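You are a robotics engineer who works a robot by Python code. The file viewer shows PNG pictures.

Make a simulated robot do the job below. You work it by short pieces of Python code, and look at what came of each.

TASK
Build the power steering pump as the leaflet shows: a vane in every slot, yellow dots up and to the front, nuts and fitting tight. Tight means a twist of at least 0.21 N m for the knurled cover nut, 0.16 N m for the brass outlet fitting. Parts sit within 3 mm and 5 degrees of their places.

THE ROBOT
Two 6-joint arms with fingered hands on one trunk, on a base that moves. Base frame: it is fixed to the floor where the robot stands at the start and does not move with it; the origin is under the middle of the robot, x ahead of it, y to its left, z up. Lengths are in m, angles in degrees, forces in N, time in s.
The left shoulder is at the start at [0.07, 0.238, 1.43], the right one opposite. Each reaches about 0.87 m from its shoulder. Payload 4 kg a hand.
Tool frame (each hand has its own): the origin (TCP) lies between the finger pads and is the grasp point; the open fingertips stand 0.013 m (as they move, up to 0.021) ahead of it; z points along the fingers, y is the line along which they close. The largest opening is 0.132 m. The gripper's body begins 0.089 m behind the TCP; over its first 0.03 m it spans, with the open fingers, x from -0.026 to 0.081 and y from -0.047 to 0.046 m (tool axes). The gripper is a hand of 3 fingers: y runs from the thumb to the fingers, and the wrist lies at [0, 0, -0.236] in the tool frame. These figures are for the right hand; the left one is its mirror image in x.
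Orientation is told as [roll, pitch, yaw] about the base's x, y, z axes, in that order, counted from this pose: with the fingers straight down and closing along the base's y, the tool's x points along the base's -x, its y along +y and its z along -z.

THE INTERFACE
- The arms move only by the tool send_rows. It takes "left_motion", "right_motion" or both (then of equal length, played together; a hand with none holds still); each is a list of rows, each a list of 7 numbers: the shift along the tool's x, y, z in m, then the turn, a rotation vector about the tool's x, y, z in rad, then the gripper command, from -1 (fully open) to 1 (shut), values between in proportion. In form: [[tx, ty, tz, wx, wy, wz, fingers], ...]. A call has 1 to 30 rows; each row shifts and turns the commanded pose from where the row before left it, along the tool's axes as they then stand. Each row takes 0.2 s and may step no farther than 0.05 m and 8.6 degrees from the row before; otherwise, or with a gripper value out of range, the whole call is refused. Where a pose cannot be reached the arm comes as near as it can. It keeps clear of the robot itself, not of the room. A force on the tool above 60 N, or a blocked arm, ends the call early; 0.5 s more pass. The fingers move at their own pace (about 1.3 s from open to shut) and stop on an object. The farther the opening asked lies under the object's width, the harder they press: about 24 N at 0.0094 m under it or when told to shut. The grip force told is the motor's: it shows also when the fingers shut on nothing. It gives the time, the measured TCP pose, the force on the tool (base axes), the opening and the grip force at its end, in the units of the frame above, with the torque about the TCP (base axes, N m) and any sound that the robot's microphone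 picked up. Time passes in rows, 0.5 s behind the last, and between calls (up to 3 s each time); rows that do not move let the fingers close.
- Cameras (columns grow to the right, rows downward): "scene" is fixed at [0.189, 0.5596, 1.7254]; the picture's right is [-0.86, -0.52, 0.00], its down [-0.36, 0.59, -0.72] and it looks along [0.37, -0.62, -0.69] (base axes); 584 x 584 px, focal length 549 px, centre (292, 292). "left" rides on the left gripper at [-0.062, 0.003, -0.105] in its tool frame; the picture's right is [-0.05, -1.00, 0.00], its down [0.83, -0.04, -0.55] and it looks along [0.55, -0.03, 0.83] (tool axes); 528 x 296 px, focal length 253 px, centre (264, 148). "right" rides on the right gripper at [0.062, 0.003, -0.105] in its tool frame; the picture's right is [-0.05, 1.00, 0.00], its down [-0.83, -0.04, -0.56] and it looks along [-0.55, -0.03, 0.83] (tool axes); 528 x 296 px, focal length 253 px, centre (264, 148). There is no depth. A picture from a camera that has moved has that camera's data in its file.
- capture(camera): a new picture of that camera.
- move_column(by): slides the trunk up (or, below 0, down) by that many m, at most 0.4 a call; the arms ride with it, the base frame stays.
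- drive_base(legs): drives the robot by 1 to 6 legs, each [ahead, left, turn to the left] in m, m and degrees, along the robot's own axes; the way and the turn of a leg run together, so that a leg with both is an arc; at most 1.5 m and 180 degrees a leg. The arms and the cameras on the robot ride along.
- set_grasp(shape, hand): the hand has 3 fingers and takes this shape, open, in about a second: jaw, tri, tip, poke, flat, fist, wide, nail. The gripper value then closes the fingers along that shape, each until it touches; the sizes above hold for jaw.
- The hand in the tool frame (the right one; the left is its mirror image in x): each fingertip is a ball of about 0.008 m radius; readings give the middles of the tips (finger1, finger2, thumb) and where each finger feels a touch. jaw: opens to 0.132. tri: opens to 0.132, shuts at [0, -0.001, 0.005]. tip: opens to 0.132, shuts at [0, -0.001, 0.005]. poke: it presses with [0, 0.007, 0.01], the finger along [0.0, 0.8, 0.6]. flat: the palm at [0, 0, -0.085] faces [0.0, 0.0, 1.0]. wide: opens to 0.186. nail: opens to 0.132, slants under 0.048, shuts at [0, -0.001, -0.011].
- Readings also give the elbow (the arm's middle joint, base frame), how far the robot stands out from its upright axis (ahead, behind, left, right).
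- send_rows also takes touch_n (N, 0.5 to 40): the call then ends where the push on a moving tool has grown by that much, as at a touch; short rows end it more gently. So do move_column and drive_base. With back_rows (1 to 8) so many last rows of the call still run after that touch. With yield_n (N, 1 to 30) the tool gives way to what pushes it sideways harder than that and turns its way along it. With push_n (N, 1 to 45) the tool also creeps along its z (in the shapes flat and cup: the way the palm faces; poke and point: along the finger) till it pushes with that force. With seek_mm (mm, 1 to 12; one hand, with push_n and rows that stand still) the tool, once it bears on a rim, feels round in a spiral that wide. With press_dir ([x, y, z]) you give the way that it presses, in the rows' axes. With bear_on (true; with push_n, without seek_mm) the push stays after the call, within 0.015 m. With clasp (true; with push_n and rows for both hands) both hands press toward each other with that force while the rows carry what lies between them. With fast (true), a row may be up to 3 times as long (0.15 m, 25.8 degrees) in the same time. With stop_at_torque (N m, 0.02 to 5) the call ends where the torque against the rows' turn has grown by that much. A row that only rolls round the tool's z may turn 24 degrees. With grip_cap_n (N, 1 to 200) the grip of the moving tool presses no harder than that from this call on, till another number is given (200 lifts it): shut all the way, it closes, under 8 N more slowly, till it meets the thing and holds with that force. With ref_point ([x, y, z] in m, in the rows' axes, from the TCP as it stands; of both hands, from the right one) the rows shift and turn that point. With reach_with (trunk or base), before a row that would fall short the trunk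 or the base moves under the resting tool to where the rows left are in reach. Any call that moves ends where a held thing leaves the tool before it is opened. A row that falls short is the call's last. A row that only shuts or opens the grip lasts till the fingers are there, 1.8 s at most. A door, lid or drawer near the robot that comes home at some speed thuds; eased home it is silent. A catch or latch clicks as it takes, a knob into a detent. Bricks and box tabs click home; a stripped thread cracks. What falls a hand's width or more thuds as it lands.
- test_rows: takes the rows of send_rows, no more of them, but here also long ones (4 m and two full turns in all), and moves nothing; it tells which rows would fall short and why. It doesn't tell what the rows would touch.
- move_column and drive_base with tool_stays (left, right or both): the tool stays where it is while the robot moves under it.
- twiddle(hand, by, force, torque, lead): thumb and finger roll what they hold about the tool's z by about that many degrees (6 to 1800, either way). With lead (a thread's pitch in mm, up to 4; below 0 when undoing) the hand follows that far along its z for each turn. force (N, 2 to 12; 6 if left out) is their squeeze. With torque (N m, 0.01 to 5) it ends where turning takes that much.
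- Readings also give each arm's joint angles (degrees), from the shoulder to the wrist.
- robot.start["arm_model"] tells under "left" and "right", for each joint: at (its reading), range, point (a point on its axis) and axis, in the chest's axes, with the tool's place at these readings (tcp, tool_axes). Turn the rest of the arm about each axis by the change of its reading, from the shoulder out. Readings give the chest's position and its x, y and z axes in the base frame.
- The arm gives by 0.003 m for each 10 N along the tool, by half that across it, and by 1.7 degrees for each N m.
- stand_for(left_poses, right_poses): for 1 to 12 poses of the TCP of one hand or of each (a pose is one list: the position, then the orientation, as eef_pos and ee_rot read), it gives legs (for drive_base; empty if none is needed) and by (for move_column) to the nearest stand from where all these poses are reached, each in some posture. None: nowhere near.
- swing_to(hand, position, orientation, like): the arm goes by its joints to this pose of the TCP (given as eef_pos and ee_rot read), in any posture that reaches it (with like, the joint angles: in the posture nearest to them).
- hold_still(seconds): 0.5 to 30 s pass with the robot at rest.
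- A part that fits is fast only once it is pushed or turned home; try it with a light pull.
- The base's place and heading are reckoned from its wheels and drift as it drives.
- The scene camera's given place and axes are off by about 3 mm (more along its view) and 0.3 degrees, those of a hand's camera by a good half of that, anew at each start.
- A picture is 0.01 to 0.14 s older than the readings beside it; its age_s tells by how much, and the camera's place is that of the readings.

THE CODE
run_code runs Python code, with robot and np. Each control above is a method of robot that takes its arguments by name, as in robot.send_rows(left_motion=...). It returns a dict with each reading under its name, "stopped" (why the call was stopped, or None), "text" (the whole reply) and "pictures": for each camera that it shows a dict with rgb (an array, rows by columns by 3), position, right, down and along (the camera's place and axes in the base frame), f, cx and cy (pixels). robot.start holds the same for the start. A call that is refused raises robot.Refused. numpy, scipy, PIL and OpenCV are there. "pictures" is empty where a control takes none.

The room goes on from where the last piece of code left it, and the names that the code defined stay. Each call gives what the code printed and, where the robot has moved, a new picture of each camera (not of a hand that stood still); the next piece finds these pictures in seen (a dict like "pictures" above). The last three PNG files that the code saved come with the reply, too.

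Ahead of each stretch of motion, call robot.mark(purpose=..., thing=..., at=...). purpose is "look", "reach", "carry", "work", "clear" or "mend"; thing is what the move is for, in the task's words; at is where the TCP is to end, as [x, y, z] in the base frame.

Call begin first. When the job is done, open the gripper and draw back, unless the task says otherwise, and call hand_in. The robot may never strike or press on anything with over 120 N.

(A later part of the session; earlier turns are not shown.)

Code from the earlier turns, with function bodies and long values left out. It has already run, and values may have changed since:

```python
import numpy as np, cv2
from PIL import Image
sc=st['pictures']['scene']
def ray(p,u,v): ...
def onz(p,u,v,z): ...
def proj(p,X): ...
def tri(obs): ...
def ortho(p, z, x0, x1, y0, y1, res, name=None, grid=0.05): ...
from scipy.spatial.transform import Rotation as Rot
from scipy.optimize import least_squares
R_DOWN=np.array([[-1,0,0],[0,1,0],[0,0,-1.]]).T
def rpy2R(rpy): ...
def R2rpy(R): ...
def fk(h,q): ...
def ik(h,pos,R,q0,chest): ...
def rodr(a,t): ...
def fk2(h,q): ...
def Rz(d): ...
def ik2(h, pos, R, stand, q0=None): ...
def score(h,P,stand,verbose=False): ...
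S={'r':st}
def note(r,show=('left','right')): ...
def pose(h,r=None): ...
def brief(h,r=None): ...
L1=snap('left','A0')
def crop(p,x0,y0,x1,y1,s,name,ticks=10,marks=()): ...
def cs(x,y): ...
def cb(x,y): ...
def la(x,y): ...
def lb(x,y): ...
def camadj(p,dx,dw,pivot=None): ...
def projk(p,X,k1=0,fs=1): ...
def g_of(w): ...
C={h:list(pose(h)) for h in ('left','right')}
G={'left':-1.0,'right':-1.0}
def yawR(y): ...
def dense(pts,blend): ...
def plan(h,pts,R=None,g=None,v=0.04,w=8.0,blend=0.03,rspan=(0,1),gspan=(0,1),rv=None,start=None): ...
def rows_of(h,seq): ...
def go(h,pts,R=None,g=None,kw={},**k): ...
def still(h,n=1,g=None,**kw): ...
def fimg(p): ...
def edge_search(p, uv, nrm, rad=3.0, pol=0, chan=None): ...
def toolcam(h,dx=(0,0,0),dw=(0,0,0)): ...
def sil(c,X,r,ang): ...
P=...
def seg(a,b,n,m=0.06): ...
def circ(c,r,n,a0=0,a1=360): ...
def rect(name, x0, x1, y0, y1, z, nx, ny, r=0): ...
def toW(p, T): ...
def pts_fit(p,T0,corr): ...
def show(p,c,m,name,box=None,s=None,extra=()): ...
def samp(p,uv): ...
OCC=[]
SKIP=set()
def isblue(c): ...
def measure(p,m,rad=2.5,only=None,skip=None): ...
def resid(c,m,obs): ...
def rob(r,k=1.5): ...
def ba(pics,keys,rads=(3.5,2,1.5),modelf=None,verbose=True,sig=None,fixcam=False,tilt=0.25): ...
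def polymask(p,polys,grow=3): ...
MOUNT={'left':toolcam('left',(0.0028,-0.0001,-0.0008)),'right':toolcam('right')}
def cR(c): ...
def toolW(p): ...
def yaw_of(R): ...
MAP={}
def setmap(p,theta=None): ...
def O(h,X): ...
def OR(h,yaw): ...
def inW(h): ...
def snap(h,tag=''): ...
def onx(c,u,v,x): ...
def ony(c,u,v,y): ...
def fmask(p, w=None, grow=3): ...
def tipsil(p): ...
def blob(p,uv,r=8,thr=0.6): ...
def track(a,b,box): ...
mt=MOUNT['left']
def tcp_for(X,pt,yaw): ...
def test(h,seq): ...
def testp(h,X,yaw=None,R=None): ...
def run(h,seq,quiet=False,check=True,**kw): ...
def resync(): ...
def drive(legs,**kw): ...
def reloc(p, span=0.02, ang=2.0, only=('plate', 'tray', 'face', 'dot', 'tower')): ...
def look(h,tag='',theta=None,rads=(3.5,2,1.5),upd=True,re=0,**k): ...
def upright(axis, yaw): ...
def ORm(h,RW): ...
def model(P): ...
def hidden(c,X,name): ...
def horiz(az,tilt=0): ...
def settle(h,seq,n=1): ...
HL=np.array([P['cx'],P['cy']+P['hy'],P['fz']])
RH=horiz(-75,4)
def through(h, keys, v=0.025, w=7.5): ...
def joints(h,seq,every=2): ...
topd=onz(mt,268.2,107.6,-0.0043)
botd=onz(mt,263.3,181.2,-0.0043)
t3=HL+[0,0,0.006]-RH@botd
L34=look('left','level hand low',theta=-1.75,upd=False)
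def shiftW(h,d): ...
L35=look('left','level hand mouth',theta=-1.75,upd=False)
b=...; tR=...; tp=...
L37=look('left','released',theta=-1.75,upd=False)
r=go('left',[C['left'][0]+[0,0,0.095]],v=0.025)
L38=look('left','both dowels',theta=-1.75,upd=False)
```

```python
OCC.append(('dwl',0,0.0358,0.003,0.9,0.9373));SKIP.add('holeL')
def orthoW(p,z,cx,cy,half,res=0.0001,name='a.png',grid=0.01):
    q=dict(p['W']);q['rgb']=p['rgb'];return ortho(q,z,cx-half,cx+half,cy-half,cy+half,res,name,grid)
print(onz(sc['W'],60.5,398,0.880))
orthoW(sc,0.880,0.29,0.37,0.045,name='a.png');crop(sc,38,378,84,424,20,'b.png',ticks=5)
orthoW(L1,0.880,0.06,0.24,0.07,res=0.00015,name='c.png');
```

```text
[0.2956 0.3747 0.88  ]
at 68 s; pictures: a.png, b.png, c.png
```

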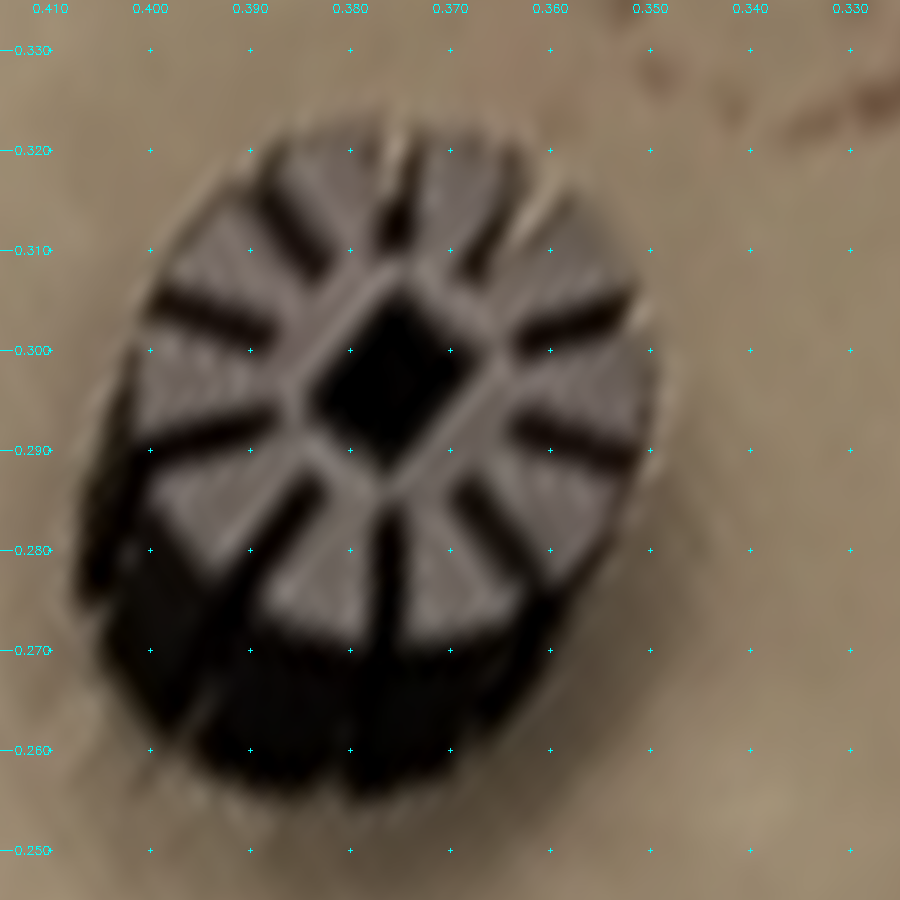

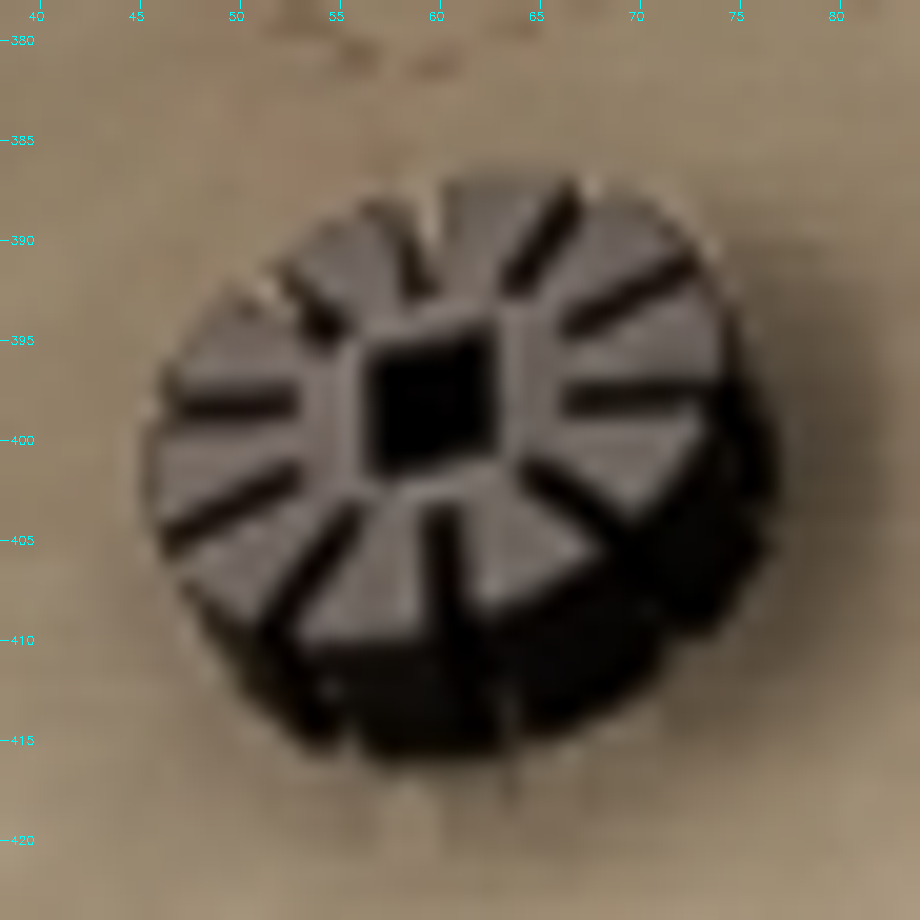

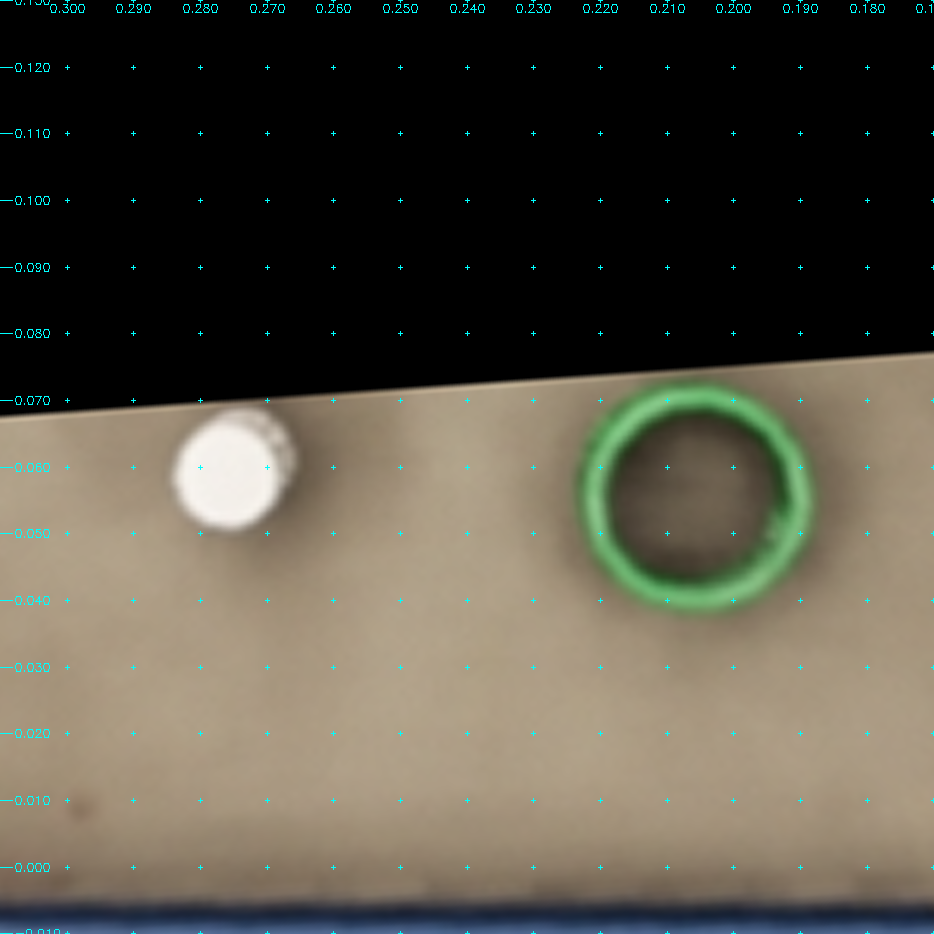

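```python
setmap(L38,theta=-1.75)
RO=np.array([0.2965,0.3755,0.8765])
def reach(h,stand,L):
    for n,X,yaw in L:
        q,e,mg,pts=ik2(h,O('left',X),yawR(yaw-1.75),stand)
        print('   ',n,q.round(0),round(e,1),'elbow',pts[3].round(2))
for b in [(0.29,-0.28,-13),(0.30,-0.25,-18),(0.31,-0.22,-22),(0.28,-0.30,-8)]:
    print(b)
    reach('left',(*b,1.36),[('rotor',RO,-37),('rotor hi',RO+[-0.02,0,0.07],-37)])
    reach('left',(*b,1.489),[('shaft',(0,0,0.924),-90),('shaft hi',(0,0.01,1.02),-90),('mid',(0.12,0.22,1.03),-60)])
    reach('right',(*b,1.489),[('ring',(0.065,-0.51,0.877),-60),('ring hi',(0.065,-0.51,1.02),-60)])
```

```text
tool in W [   4.12   29.1  1023.74] [ -4.36 -85.54 -70.71] map -1.75 [ 567.28 -116.45    1.99]
(0.29, -0.28, -13)
    rotor [ 28.  46.   0.  43.  40. -83.  32.] 0.0 elbow [0.59 0.13 1.18]
    rotor hi [ 17.  56.   0.  63.  53. -91.  42.] 0.0 elbow [0.55 0.18 1.2 ]
    shaft [-33.  -5.   0. 121.  -4. -88.   9.] 0.0 elbow [ 0.26 -0.06  1.2 ]
    shaft hi [ -33.   -3.    0.  138.   -3. -105.    9.] 0.1 elbow [ 0.26 -0.05  1.2 ]
    mid [-41.  87.   0. 114.  69. -55.  71.] 4.4 elbow [0.51 0.24 1.48]
    ring [ -2.   4.   0.  88.   4. -86. -41.] 0.1 elbow [ 0.31 -0.55  1.17]
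    ring hi [  -1.    7.    0.  112.    8. -111.  -38.] 0.0 elbow [ 0.32 -0.57  1.17]
(0.3, -0.25, -18)
    rotor [  8.  55.   0.  59.  55. -81.  44.] 0.0 elbow [0.57 0.19 1.18]
    rotor hi [ -8.  72.   0.  75.  75. -78.  55.] 0.0 elbow [0.55 0.24 1.26]
    shaft [-37.  -9.   0. 122.  -7. -85.  11.] 0.1 elbow [ 0.26 -0.04  1.22]
    shaft hi [ -38.  -11.    0.  140.   -9. -102.    8.] 0.0 elbow [ 0.26 -0.05  1.22]
    mid [-57. 107.   0. 120.  72. -34.  89.] 71.0 elbow [0.51 0.26 1.42]
    ring [  1.   4.   0.  84.   4. -85. -47.] 0.0 elbow [ 0.32 -0.53  1.17]
    ring hi [   3.    6.    0.  108.    6. -111.  -44.] 0.0 elbow [ 0.32 -0.54  1.17]
(0.31, -0.22, -22)
    rotor [-10.  64.   0.  70.  69. -73.  55.] 0.0 elbow [0.58 0.24 1.22]
    rotor hi [-35.  92.   0.  79.  99. -58.  60.] 17.1 elbow [0.6  0.26 1.34]
    shaft [-40. -15.   0. 123. -12. -83.  12.] 0.0 elbow [ 0.27 -0.04  1.23]
    shaft hi [-42. -23.   0. 141. -17. -97.   3.] 0.0 elbow [ 0.25 -0.07  1.25]
    mid [-58. 103.   0. 126.  69. -36.  94.] 112.8 elbow [0.54 0.28 1.41]
    ring [  5.   4.   0.  80.   4. -85. -51.] 0.0 elbow [ 0.33 -0.51  1.17]
    ring hi [   6.    5.    0.  104.    6. -111.  -49.] 0.0 elbow [ 0.33 -0.52  1.18]
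(0.28, -0.3, -8)
    rotor [ 54.  38.   0.  11.  22. -72.  20.] 1.6 elbow [0.63 0.09 1.24]
    rotor hi [ 34.  45.   0.  50.  36. -93.  32.] 0.2 elbow [0.56 0.13 1.19]
    shaft [-28.  -5.   0. 118.  -4. -90.   4.] 0.0 elbow [ 0.25 -0.08  1.19]
    shaft hi [ -27.   -3.    0.  135.   -3. -108.    4.] 0.1 elbow [ 0.26 -0.07  1.19]
    mid [-17.  59.   0. 108.  56. -83.  52.] 0.0 elbow [0.4  0.2  1.32]
    ring [ -6.   7.   0.  91.   7. -86. -36.] 0.1 elbow [ 0.31 -0.58  1.17]
    ring hi [  -4.   11.    0.  115.   12. -111.  -31.] 0.0 elbow [ 0.31 -0.61  1.17]
at 68 s; pictures: none, as the robot has not moved
```

```python
def leg_to(x,y,hd):
    bx,by,bh=S['r']['robot x, y, heading'];d=(Rz(-bh)@np.array([x-bx,y-by,0]))[:2];t=np.radians(hd-bh)
    if abs(t)>1e-3: d=np.linalg.solve(np.array([[np.sin(t),-(1-np.cos(t))],[1-np.cos(t),np.sin(t)]])/t,d)
    return [float(d[0]),float(d[1]),float(hd-bh)]
robot.mark(purpose='reach',thing='rotor',at=list(O('left',RO)))
seq=through('left',[(O('left',(0.025,0.06,1.035)),ORm('left',Rot.from_rotvec([np.radians(-50),np.radians(5),0]).as_matrix()@yawR(-68))),(O('left',(0.05,0.11,1.02)),OR('left',-50))],v=0.04,w=8)
joints('left',seq)
r=run('left',seq)
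r=note(robot.set_grasp(shape='jaw',hand='left'));G['left']=-1.0
r=drive([leg_to(0.34,-0.09,0)])
L39=look('left','rotor stand',re=0.02);show(L39,L39['W'],model(P),'a.png');R3=snap('right','rotor stand')
```

```text
[ 0.574 -0.085  1.028] [-26.  39.   0.  79. 137. -72. -32.] 0.0 wrist [0.524 0.144 1.057] elbow [0.28 0.14 1.25]
[ 0.581 -0.076  1.033] [-29.  48.   0.  88. 129. -64. -15.] 0.0 wrist [0.553 0.144 1.114] elbow [0.29 0.17 1.29]
[ 0.589 -0.065  1.036] [-26.  54.   0.  94. 117. -65.   5.] 0.0 wrist [0.589 0.135 1.162] elbow [0.31 0.19 1.31]
[ 0.596 -0.054  1.037] [-22.  56.   0.  98. 103. -69.  24.] 0.0 wrist [0.616 0.116 1.2  ] elbow [0.33 0.19 1.31]
[ 0.604 -0.041  1.035] [-24.  60.   0. 107.  87. -65.  44.] 0.1 wrist [0.612 0.084 1.235] elbow [0.33 0.2  1.33]
[ 0.611 -0.027  1.031] [-20.  55.   0. 113.  66. -76.  61.] 0.2 wrist [0.613 0.045 1.256] elbow [0.33 0.19 1.31]
[ 0.619 -0.012  1.024] [-13.  42.   0. 115.  44. -94.  67.] 0.1 wrist [0.618 0.003 1.26 ] elbow [0.33 0.14 1.25]
[ 0.621 -0.008  1.022] [-12.  38.   0. 115.  38. -98.  66.] 0.0 wrist [ 0.621 -0.008  1.258] elbow [0.33 0.12 1.24]
t 71.2 left [ 0.623  -0.0042  1.0217] [-0.2, 0.1, -51.9] F [-0.3, -0.6, -0.8] T [0.01, -0.01, -0.01] w 0.0166 g 0.0 stop: None
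   meas-cmd mm [ 2.4  3.8 -0.3] deg [-0.05  0.22 -0.15] q [-11.9, 39.4, 0.0, 114.8, 38.8, -97.4, 66.5]
base [0.3415, -0.0897, 0.2] chest [0.3499, -0.0893, 1.4889] stop None
t 74.5 left [0.7041 0.2867 1.0196] [-0.2, 0.0, -38.9] F [0.2, 0.3, 0.2] T [0.01, 0.01, -0.01] w 0.1305 g 0.1 stop: None
t 74.5 right [ 0.7084 -0.4188  1.2006] [-0.1, 0.1, 0.3] F [-0.3, 0.1, -0.1] T [0.02, 0.0, 0.01] w 0.132 g 0.0 stop: None
reloc [ 2.7993 -0.003  -0.003  -0.5   ]
rotor stand n 59 med px 0.08 pos [ 172.56  371.39 1124.26] d [2.  0.4 0.9] rot [0.21 0.33 0.37] sd [0.63 1.26 0.67]
tool in W [ 122.87  405.03 1018.88] [ -0.23   0.39 -37.28] map -1.62 [ 569.82 -114.69    0.72]
at 75 s; pictures: scene, right, left, a.png
```

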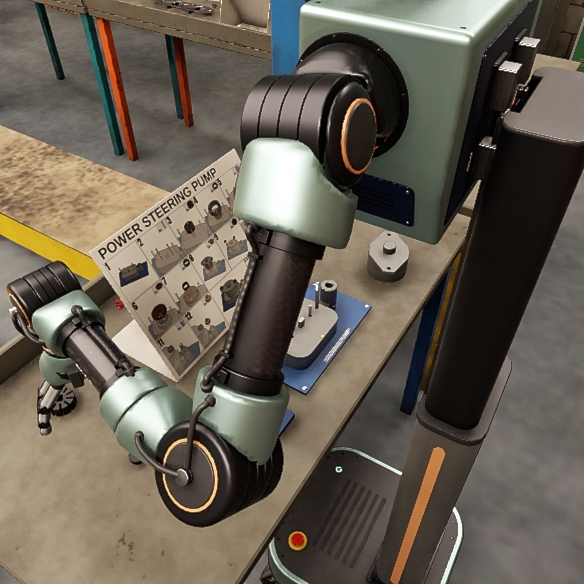

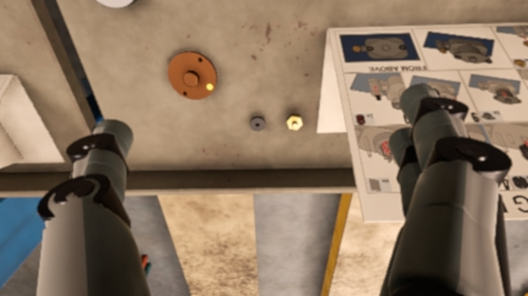

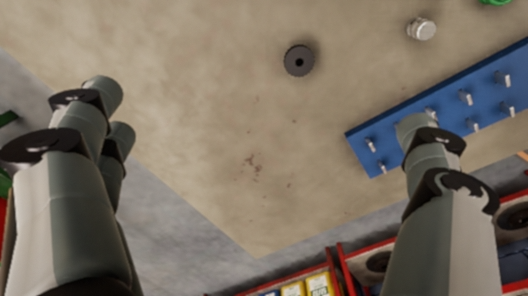

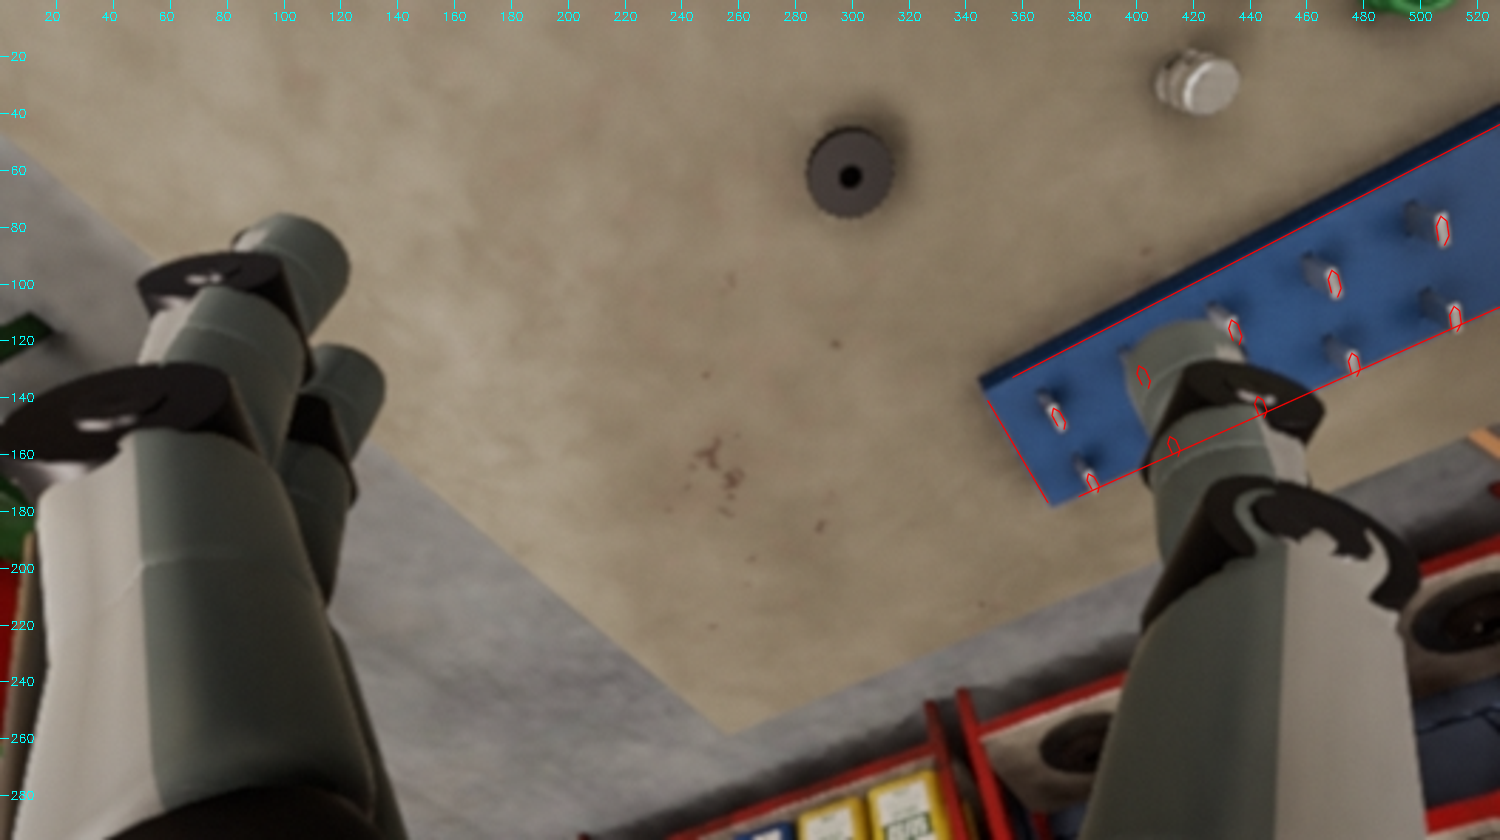

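```python
seq=settle('left',plan('left',[O('left',(0.2965,0.3755,0.97)),O('left',(0.2965,0.3755,0.92))],OR('left',-37),g_of(0.072),blend=0.04,gspan=(0,0.2)))
r=run('left',seq)
L40=snap('left','over rotor');fmask(L40)
crop(L40,150,20,380,200,6,'a.png',marks=[proj(L40['W'],circ((0.2965,0.3755,0.880),0.026,40,0,359)[0])]);
```

```text
t 76.6 left [0.8745 0.2517 0.9223] [-0.1, 0.0, -38.9] F [-0.1, 0.1, 0.3] T [0.02, 0.02, 0.01] w 0.0703 g 0.1 stop: None
   meas-cmd mm [-2.3 -0.6  1.6] deg [-0.08  0.06 -0.28] q [22.5, 12.0, 0.0, 62.8, 11.1, -85.8, 45.4]
at 77 s; pictures: scene, left, a.png
```

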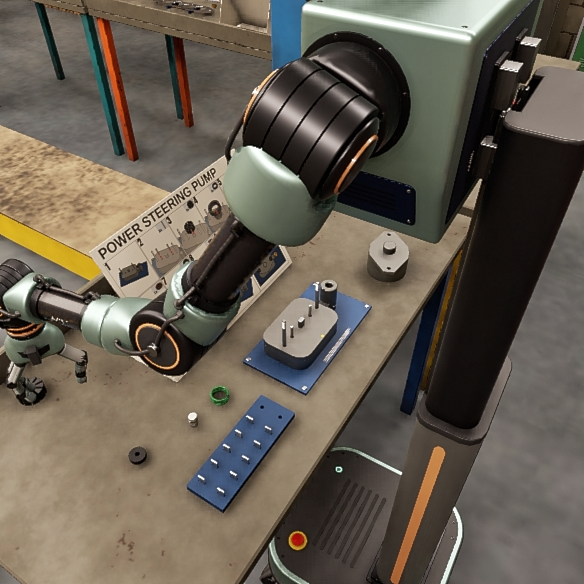

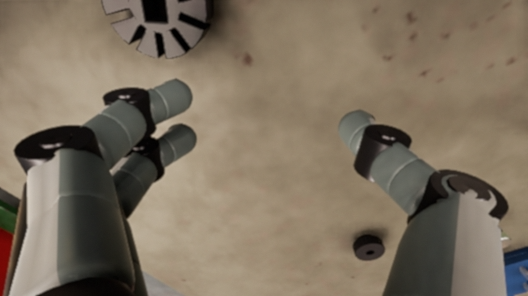

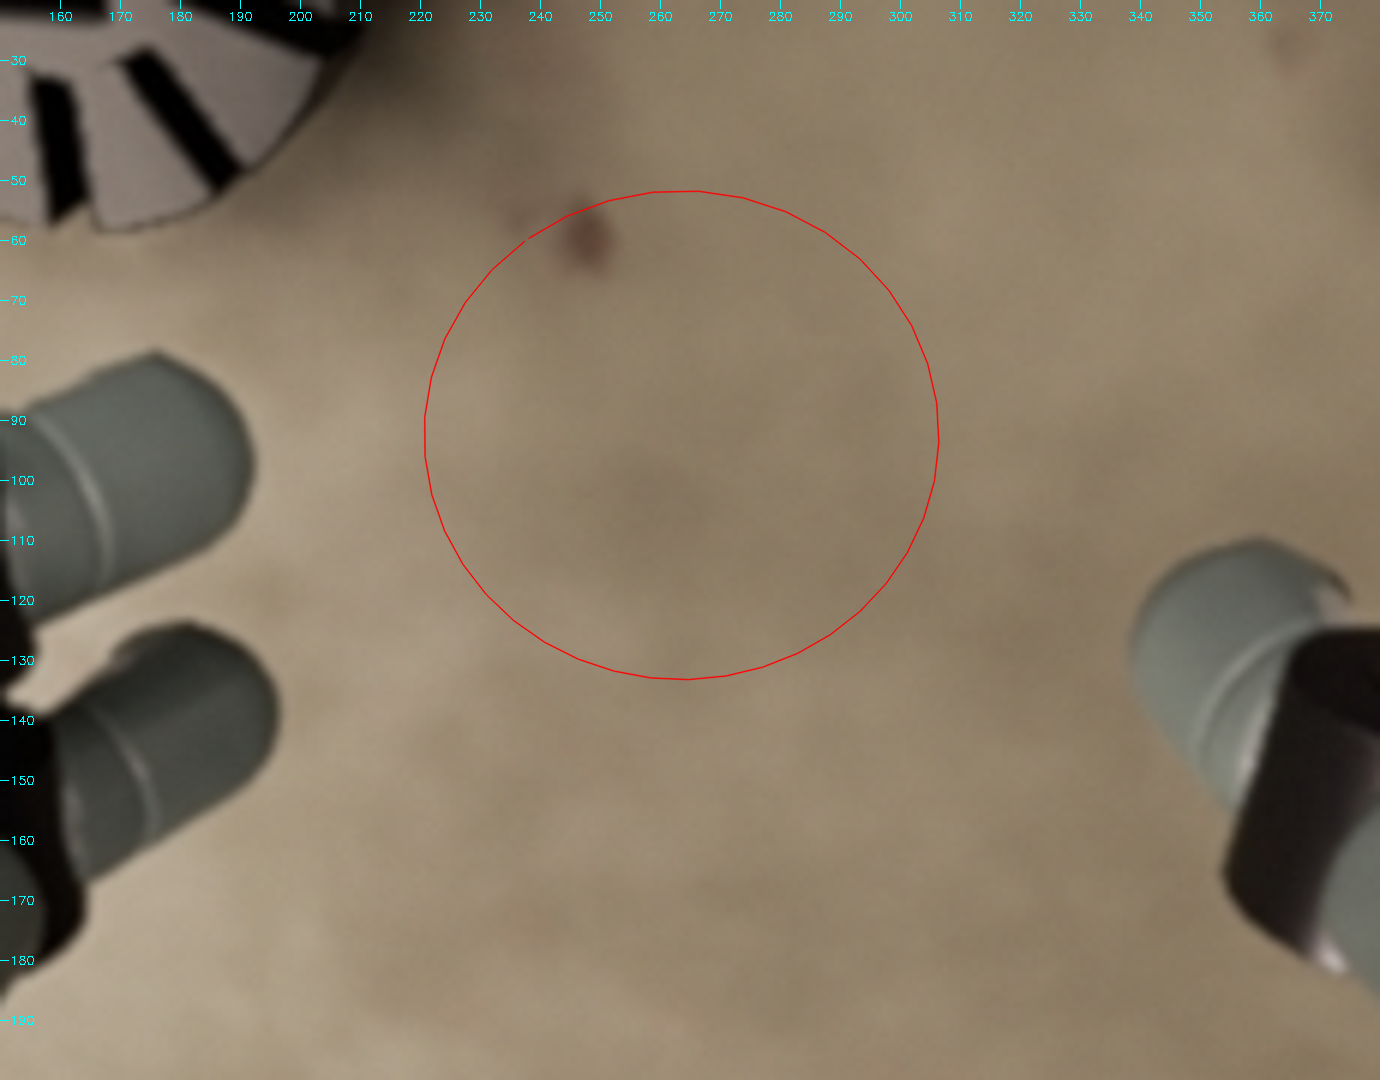

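```python
S9=snap('scene');crop(S9,0,350,110,430,12,'b.png')
orthoW(L40,0.880,0.36,0.40,0.05,name='a.png')
print(S['r']['text'])
```

```text
time_s: 76.6
left_eef_pos: [0.8745, 0.2517, 0.9223]
left_ee_rot: [-0.1, 0.0, -38.9]
left_ft_force: [-0.1, 0.1, 0.3]
left_torque: [0.02, 0.02, 0.01]
left_grip_width: 0.0703
left_gripper_force: 0.1
left_shape: jaw
left_fingertips: [[-0.0112, 0.0416, 0.005], [0.0119, 0.0427, 0.0049], [0.0006, -0.0454, 0.0034]]
left_joint angles: [22.5, 12.0, 0.0, 62.8, 11.1, -85.8, 45.4]
left_elbow: [0.5627, 0.2148, 1.2112]
right_eef_pos: [0.7084, -0.42, 1.2]
right_ee_rot: [0.2, 0.2, 0.3]
right_ft_force: [0.2, -0.4, -0.3]
right_torque: [0.0, -0.02, 0.01]
right_grip_width: 0.132
right_gripper_force: 0.1
right_shape: jaw
right_fingertips: [[0.0118, 0.0745, 0.0055], [-0.0115, 0.0732, 0.0054], [0.0001, -0.0751, 0.0038]]
right_joint angles: [-27.1, 132.4, 0.0, 133.1, -79.0, 42.0, 138.8]
right_elbow: [0.5406, -0.563, 1.6649]
left joints allow a turn about the tool's z of: [210.0, -120.0]
trunk travel left (down, up): [-0.935, 0.005]
robot x, y, heading: [0.3414, -0.0899, 0.2]
stands out: [0.608, 0.257, 0.408, 0.555]
chest position: [0.3491, -0.0911, 1.4892]
chest axes: [[1.0, 0.0035, -0.0024], [-0.0035, 1.0, 0.0004], [0.0024, -0.0003, 1.0]]
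at 77 s; pictures: b.png, a.png
```

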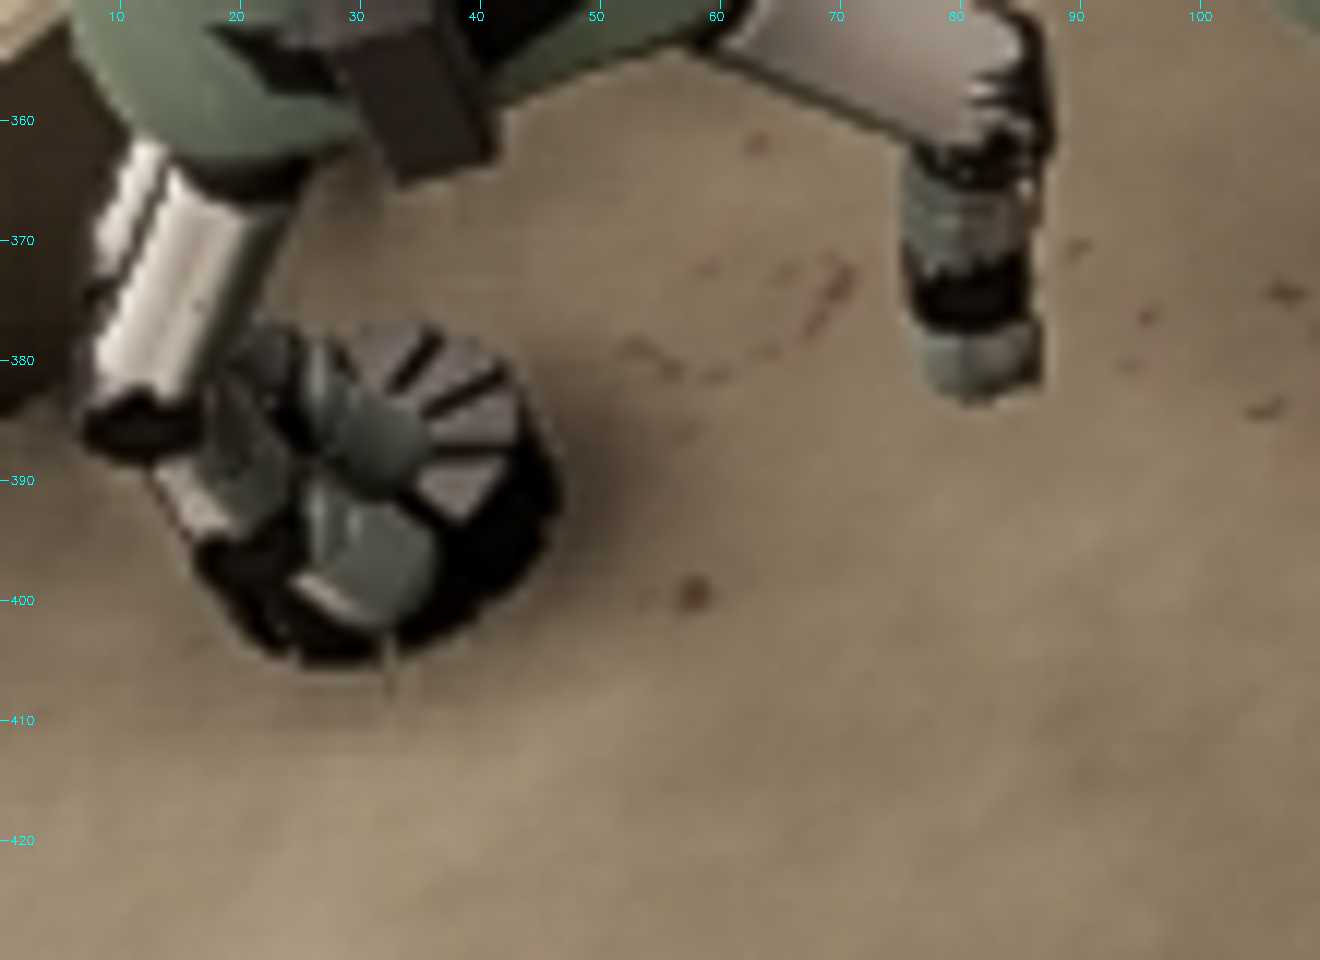

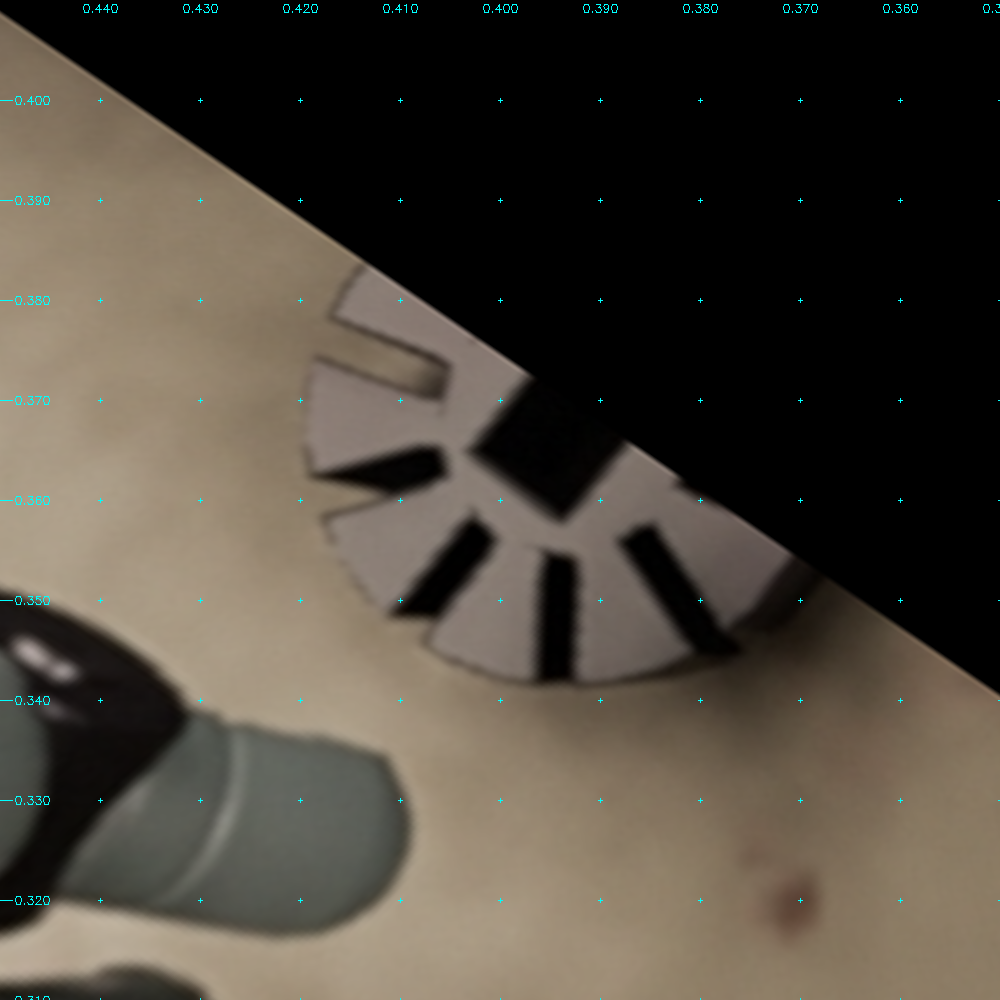

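```python
crop(sc,0,270,130,400,9,'a.png')
for uv in [(0,383.5),(60,338),(105,303.5)]: print(onz(sc['W'],*uv,0.860))
RO=np.array([0.368,0.3935,0.8765])
for cz in (1.489,1.43,1.40):
    reach('left',(0.349,-0.091,0.2,cz),[('rotor',RO,-37)])
reach('left',(0.40,-0.06,0.2,1.489),[('rotor',RO,-37)])
```

```text
[0.4392 0.4086 0.86  ]
[0.4346 0.2652 0.86  ]
[0.4315 0.1409 0.86  ]
    rotor [ 43.  10.   0.  23.   8. -67.  40.] 31.8 elbow [0.7  0.2  1.35]
    rotor [ 45.  11.   0.  28.   8. -74.  41.] 0.2 elbow [0.66 0.21 1.23]
    rotor [ 41.  12.   0.  40.   9. -82.  42.] 0.0 elbow [0.64 0.21 1.18]
    rotor [ 32.   9.   0.  40.   8. -72.  44.] 0.0 elbow [0.66 0.23 1.24]
at 77 s; pictures: a.png
```

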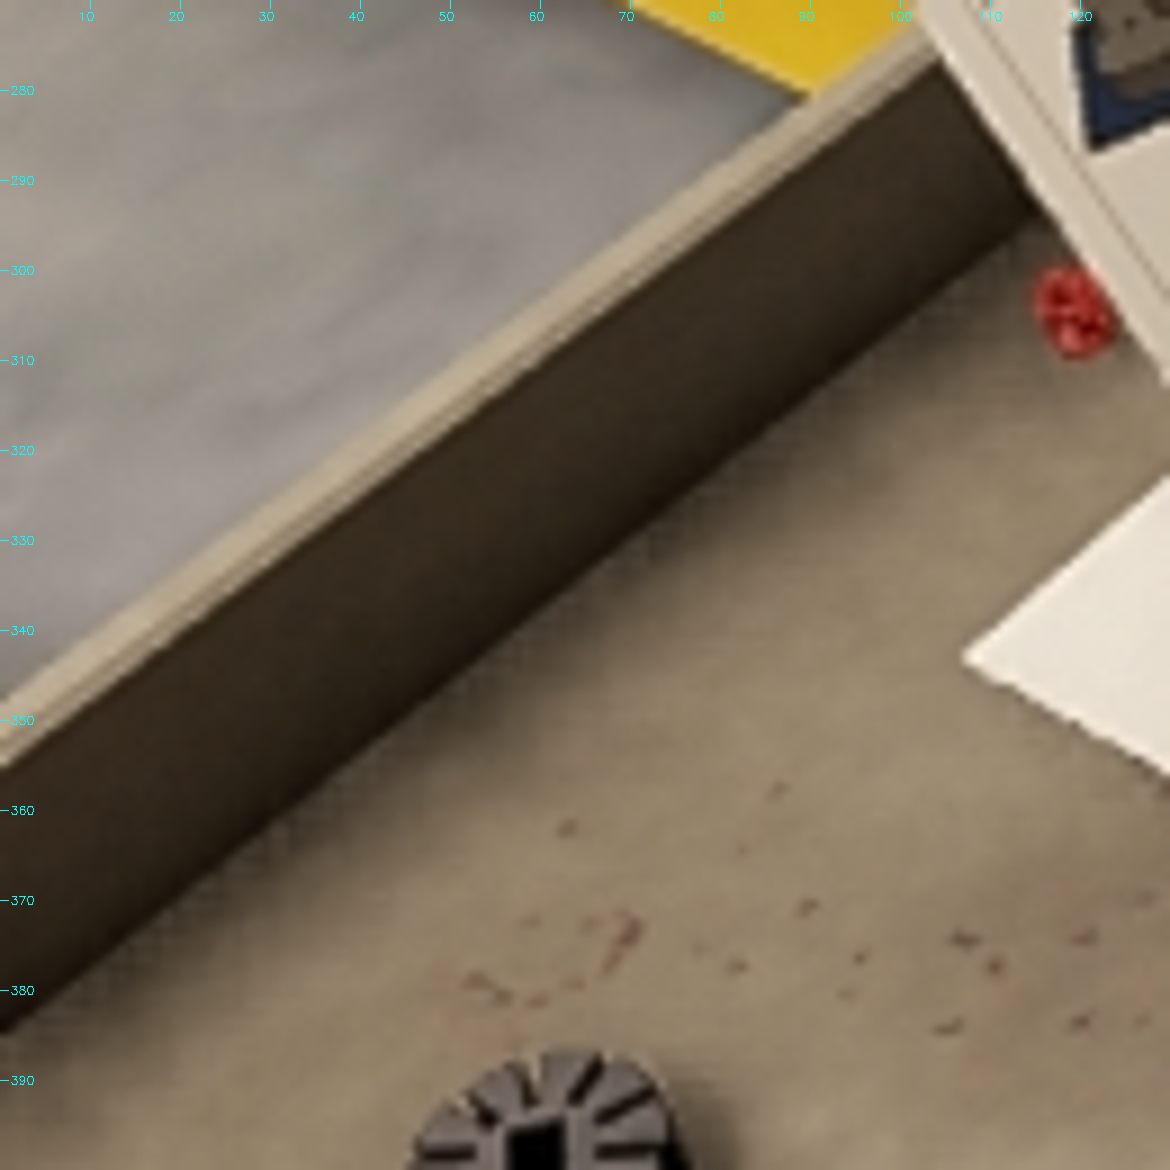

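```python
def column(by,**kw):
    old={h:pose(h)[0] for h in C};r=note(robot.move_column(by=by,**kw))
    for h in C:
        if kw.get('tool_stays') not in (h,'both'): C[h][0]=C[h][0]+[0,0,by]
    print('chest',r['chest position'],r['trunk travel left (down, up)'],'stop',r['stopped'])
    for h in C: print('   ',h,pose(h)[0],((pose(h)[0]-C[h][0])*1000).round(1))
    return r
robot.mark(purpose='reach',thing='rotor',at=list(O('left',RO)))
r=column(-0.09,tool_stays='left')
r=run('left',settle('left',plan('left',[O('left',RO+[0,0,0.04])],OR('left',-37),g_of(0.068))))
L41=snap('left','over rotor');fmask(L41)
crop(L41,170,20,370,180,7,'a.png',marks=[proj(L41['W'],circ((0.368,0.3935,0.880),0.026,40,0,359)[0])]);
```

```text
chest [0.3485, -0.0904, 1.401] [-0.845, 0.095] stop None
    left [0.8742 0.2517 0.9228] [-2.6 -0.6  2.1]
    right [ 0.7078 -0.4202  1.1111] [-0.6 -1.4  0.5]
t 79.8 left [0.946  0.267  0.9194] [0.1, 0.1, -38.7] F [-0.2, 1.0, -0.1] T [-0.01, 0.0, 0.02] w 0.0678 g 0.0 stop: None
   meas-cmd mm [-2.8 -1.2  2.2] deg [ 0.14  0.02 -0.08] q [38.1, 12.7, 0.0, 53.4, 9.9, -92.0, 43.6]
at 80 s; pictures: scene, right, left, a.png
```

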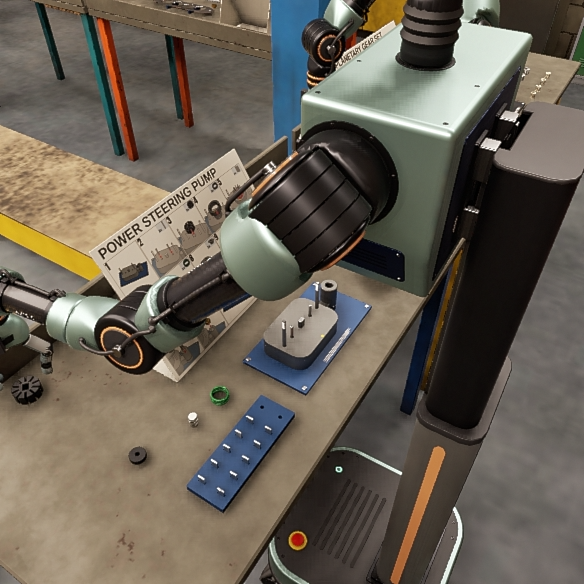

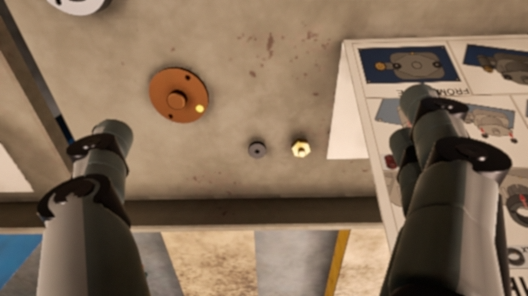

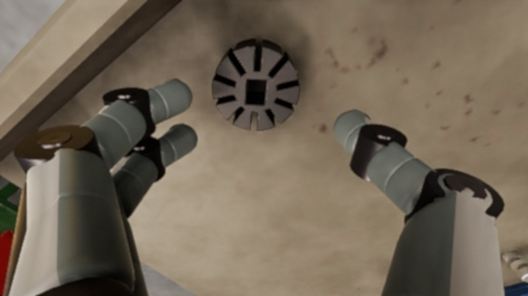

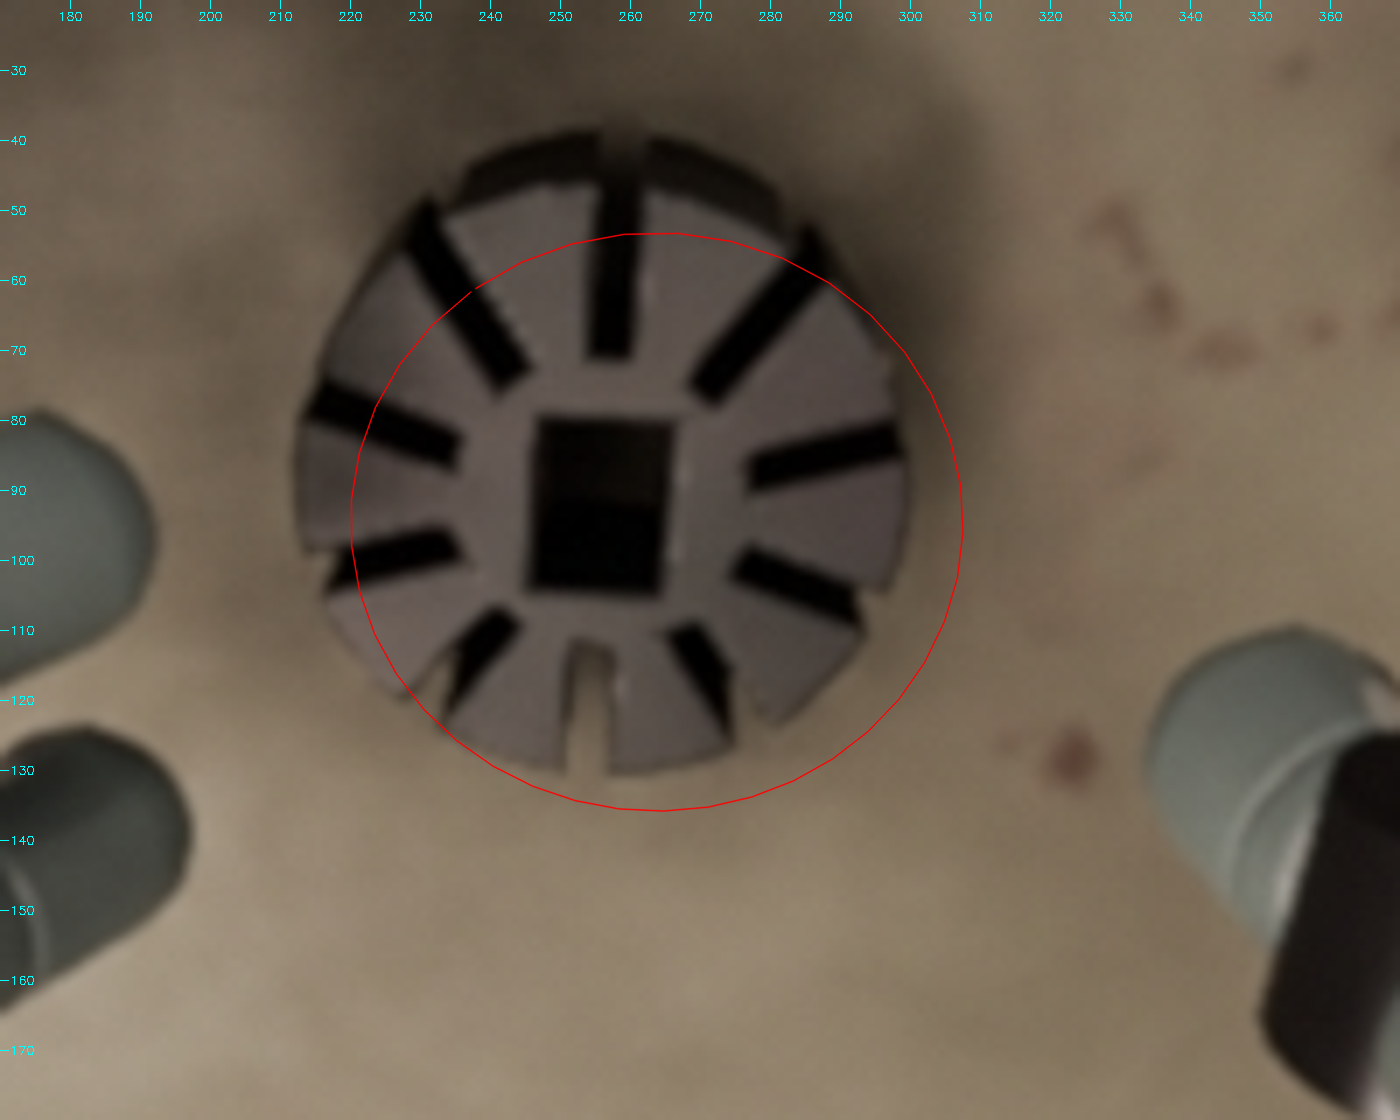

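```python
def Hcam(h):
    mt=MOUNT[h];c={k:R_DOWN@mt[k] for k in('position','right','down','along')};c.update(f=253.4,cx=264.,cy=148.);return c
def rotor_m(D):
    m={};w=D['sw']/2
    for k in range(10):
        Rk=Rz(36*k)
        a=[seg((D['sr'],w,0),(D['R'],w,0),5,.15),seg((D['R'],-w,0),(D['sr'],-w,0),5,.15),seg((D['sr'],-1e-4,0),(D['sr'],1e-4,0),1)]
        m['slot%d'%k]=(np.concatenate([x[0] for x in a])@Rk.T,np.concatenate([x[1] for x in a])@Rk.T,-1,None)
        m['rim%d'%k]=(*circ((0,0,0),D['R'],3,36*k+9,36*k+27),0,None)
    r_=rect('h',-D['hl'],D['hl'],-D['hw'],D['hw'],0,5,4)
    m['hole']=(np.concatenate([x[0] for x in r_.values()]),np.concatenate([x[1] for x in r_.values()]),1,None)
    return m
def place(m,x):
    R=Rot.from_euler('xyz',[x[4],x[5],0],degrees=True).as_matrix()@Rz(x[3])
    return {k:(v[0]@R.T+x[:3],v[1]@R.T,*v[2:]) for k,v in m.items()}
def measure_part(p,c,m,rad,thr=0.04,usemask=True,hid=None):
    obs=[]
    for n,(X,T,pol,ch) in m.items():
        uv=proj(c,X);tg=proj(c,X+T*1e-4)-uv;tg/=np.linalg.norm(tg,axis=1)[:,None]
        o2=proj(c,X+np.cross(T,[0,0,1.])*1e-4)-uv;nr=np.stack([-tg[:,1],tg[:,0]],1);nr*=np.sign((nr*o2).sum(1))[:,None]
        H_,W_=p['rgb'].shape[:2];ok=(uv[:,0]>4)&(uv[:,0]<W_-4)&(uv[:,1]>4)&(uv[:,1]<H_-4)
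        if usemask and 'mask' in p: ok&=p['mask'][np.clip(uv[:,1].astype(int),0,H_-1),np.clip(uv[:,0].astype(int),0,W_-1)]==0
        if hid is not None: ok&=~hid(c,X,n)
        if not ok.any(): continue
        q,s=edge_search(p,uv,nr,rad,pol,ch);ok&=s>thr
        if ok.any(): obs.append((n,np.where(ok)[0],q[ok],nr[ok],np.ones(ok.sum()),0))
    return obs
def fitpart(views,mf,D,x0,free=(0,1,3),keys=(),rads=(4,2,1.5),verbose=True,**kw):
    # views: list of (picture, camera); x = x,y,z (m), yaw, tilt x, tilt y (deg)
    x=np.array(list(x0)+[0]*(6-len(x0)),float);free=list(free);scl=np.array([1e-3]*3+[1,1,1])
    for rad in rads:
        m=place(mf(D),x);ob=[measure_part(p,c,m,rad,**kw) for p,c in views];xb=x.copy();Db=dict(D)
        def un(z):
            xx=xb.copy();xx[free]+=z[:len(free)]*scl[free];DD=dict(Db)
            for i,k in enumerate(keys): DD[k]+=z[len(free)+i]*1e-3
            return xx,DD
        def f(z):
            xx,DD=un(z);mm=place(mf(DD),xx)
            return np.r_[np.concatenate([rob(resid(c,mm,o),1.5 if rad<3 else 5) for (p,c),o in zip(views,ob)]),z*0.05]
        s=least_squares(f,np.zeros(len(free)+len(keys)),method='lm');x,DD=un(s.x);D.update(DD)
    sd=np.sqrt(np.diag(np.linalg.pinv(s.jac.T@s.jac)));mm=place(mf(D),x);r=np.concatenate([resid(c,mm,o) for (p,c),o in zip(views,ob)])*.25
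    if verbose: print('part',(x[:3]*1000).round(2),x[3:].round(2),'n',len(r),'med px %.2f'%np.median(np.abs(r)),'sd',sd.round(2),{k:round(float(D[k])*1000,2) for k in keys})
    return x
def showpart(p,c,m,name,box,s=None,extra=()):
    s=s or min(1400/(box[2]-box[0]),1100/(box[3]-box[1]))
    im=crop(p,*box,s,None)
    for v in m.values():
        for uv in proj(c,v[0]): cv2.circle(im,tuple(int(a) for a in np.round((uv-box[:2])*s*16-8)),28,(255,0,0),-1,cv2.LINE_AA,4)
    for e in extra: cv2.polylines(im,[np.round((e-box[:2])*s*16-8).astype(np.int32)],False,(0,255,0),1,cv2.LINE_AA,4)
    Image.fromarray(im).save(name)
HC={h:Hcam(h) for h in MOUNT}
DR=dict(R=0.026,sr=0.012,sw=0.004,hl=0.0078,hw=0.0058)
x0=onz(HC['left'],256,92.5,0.880-0.9175)
xr=fitpart([(L41,HC['left'])],rotor_m,DR,[*x0,0],keys=('R','sr','sw','hl','hw'))
showpart(L41,HC['left'],place(rotor_m(DR),xr),'a.png',(200,30,320,140))
```

```text
part [  3.07   4.9  -37.5 ] [-1.34  0.    0.  ] n 146 med px 0.16 sd [0.02 0.02 0.06 0.04 0.05 0.04 0.06 0.06] {'R': 26.11, 'sr': 12.73, 'sw': 3.69, 'hl': 7.89, 'hw': 5.83}
at 80 s; pictures: a.png
```

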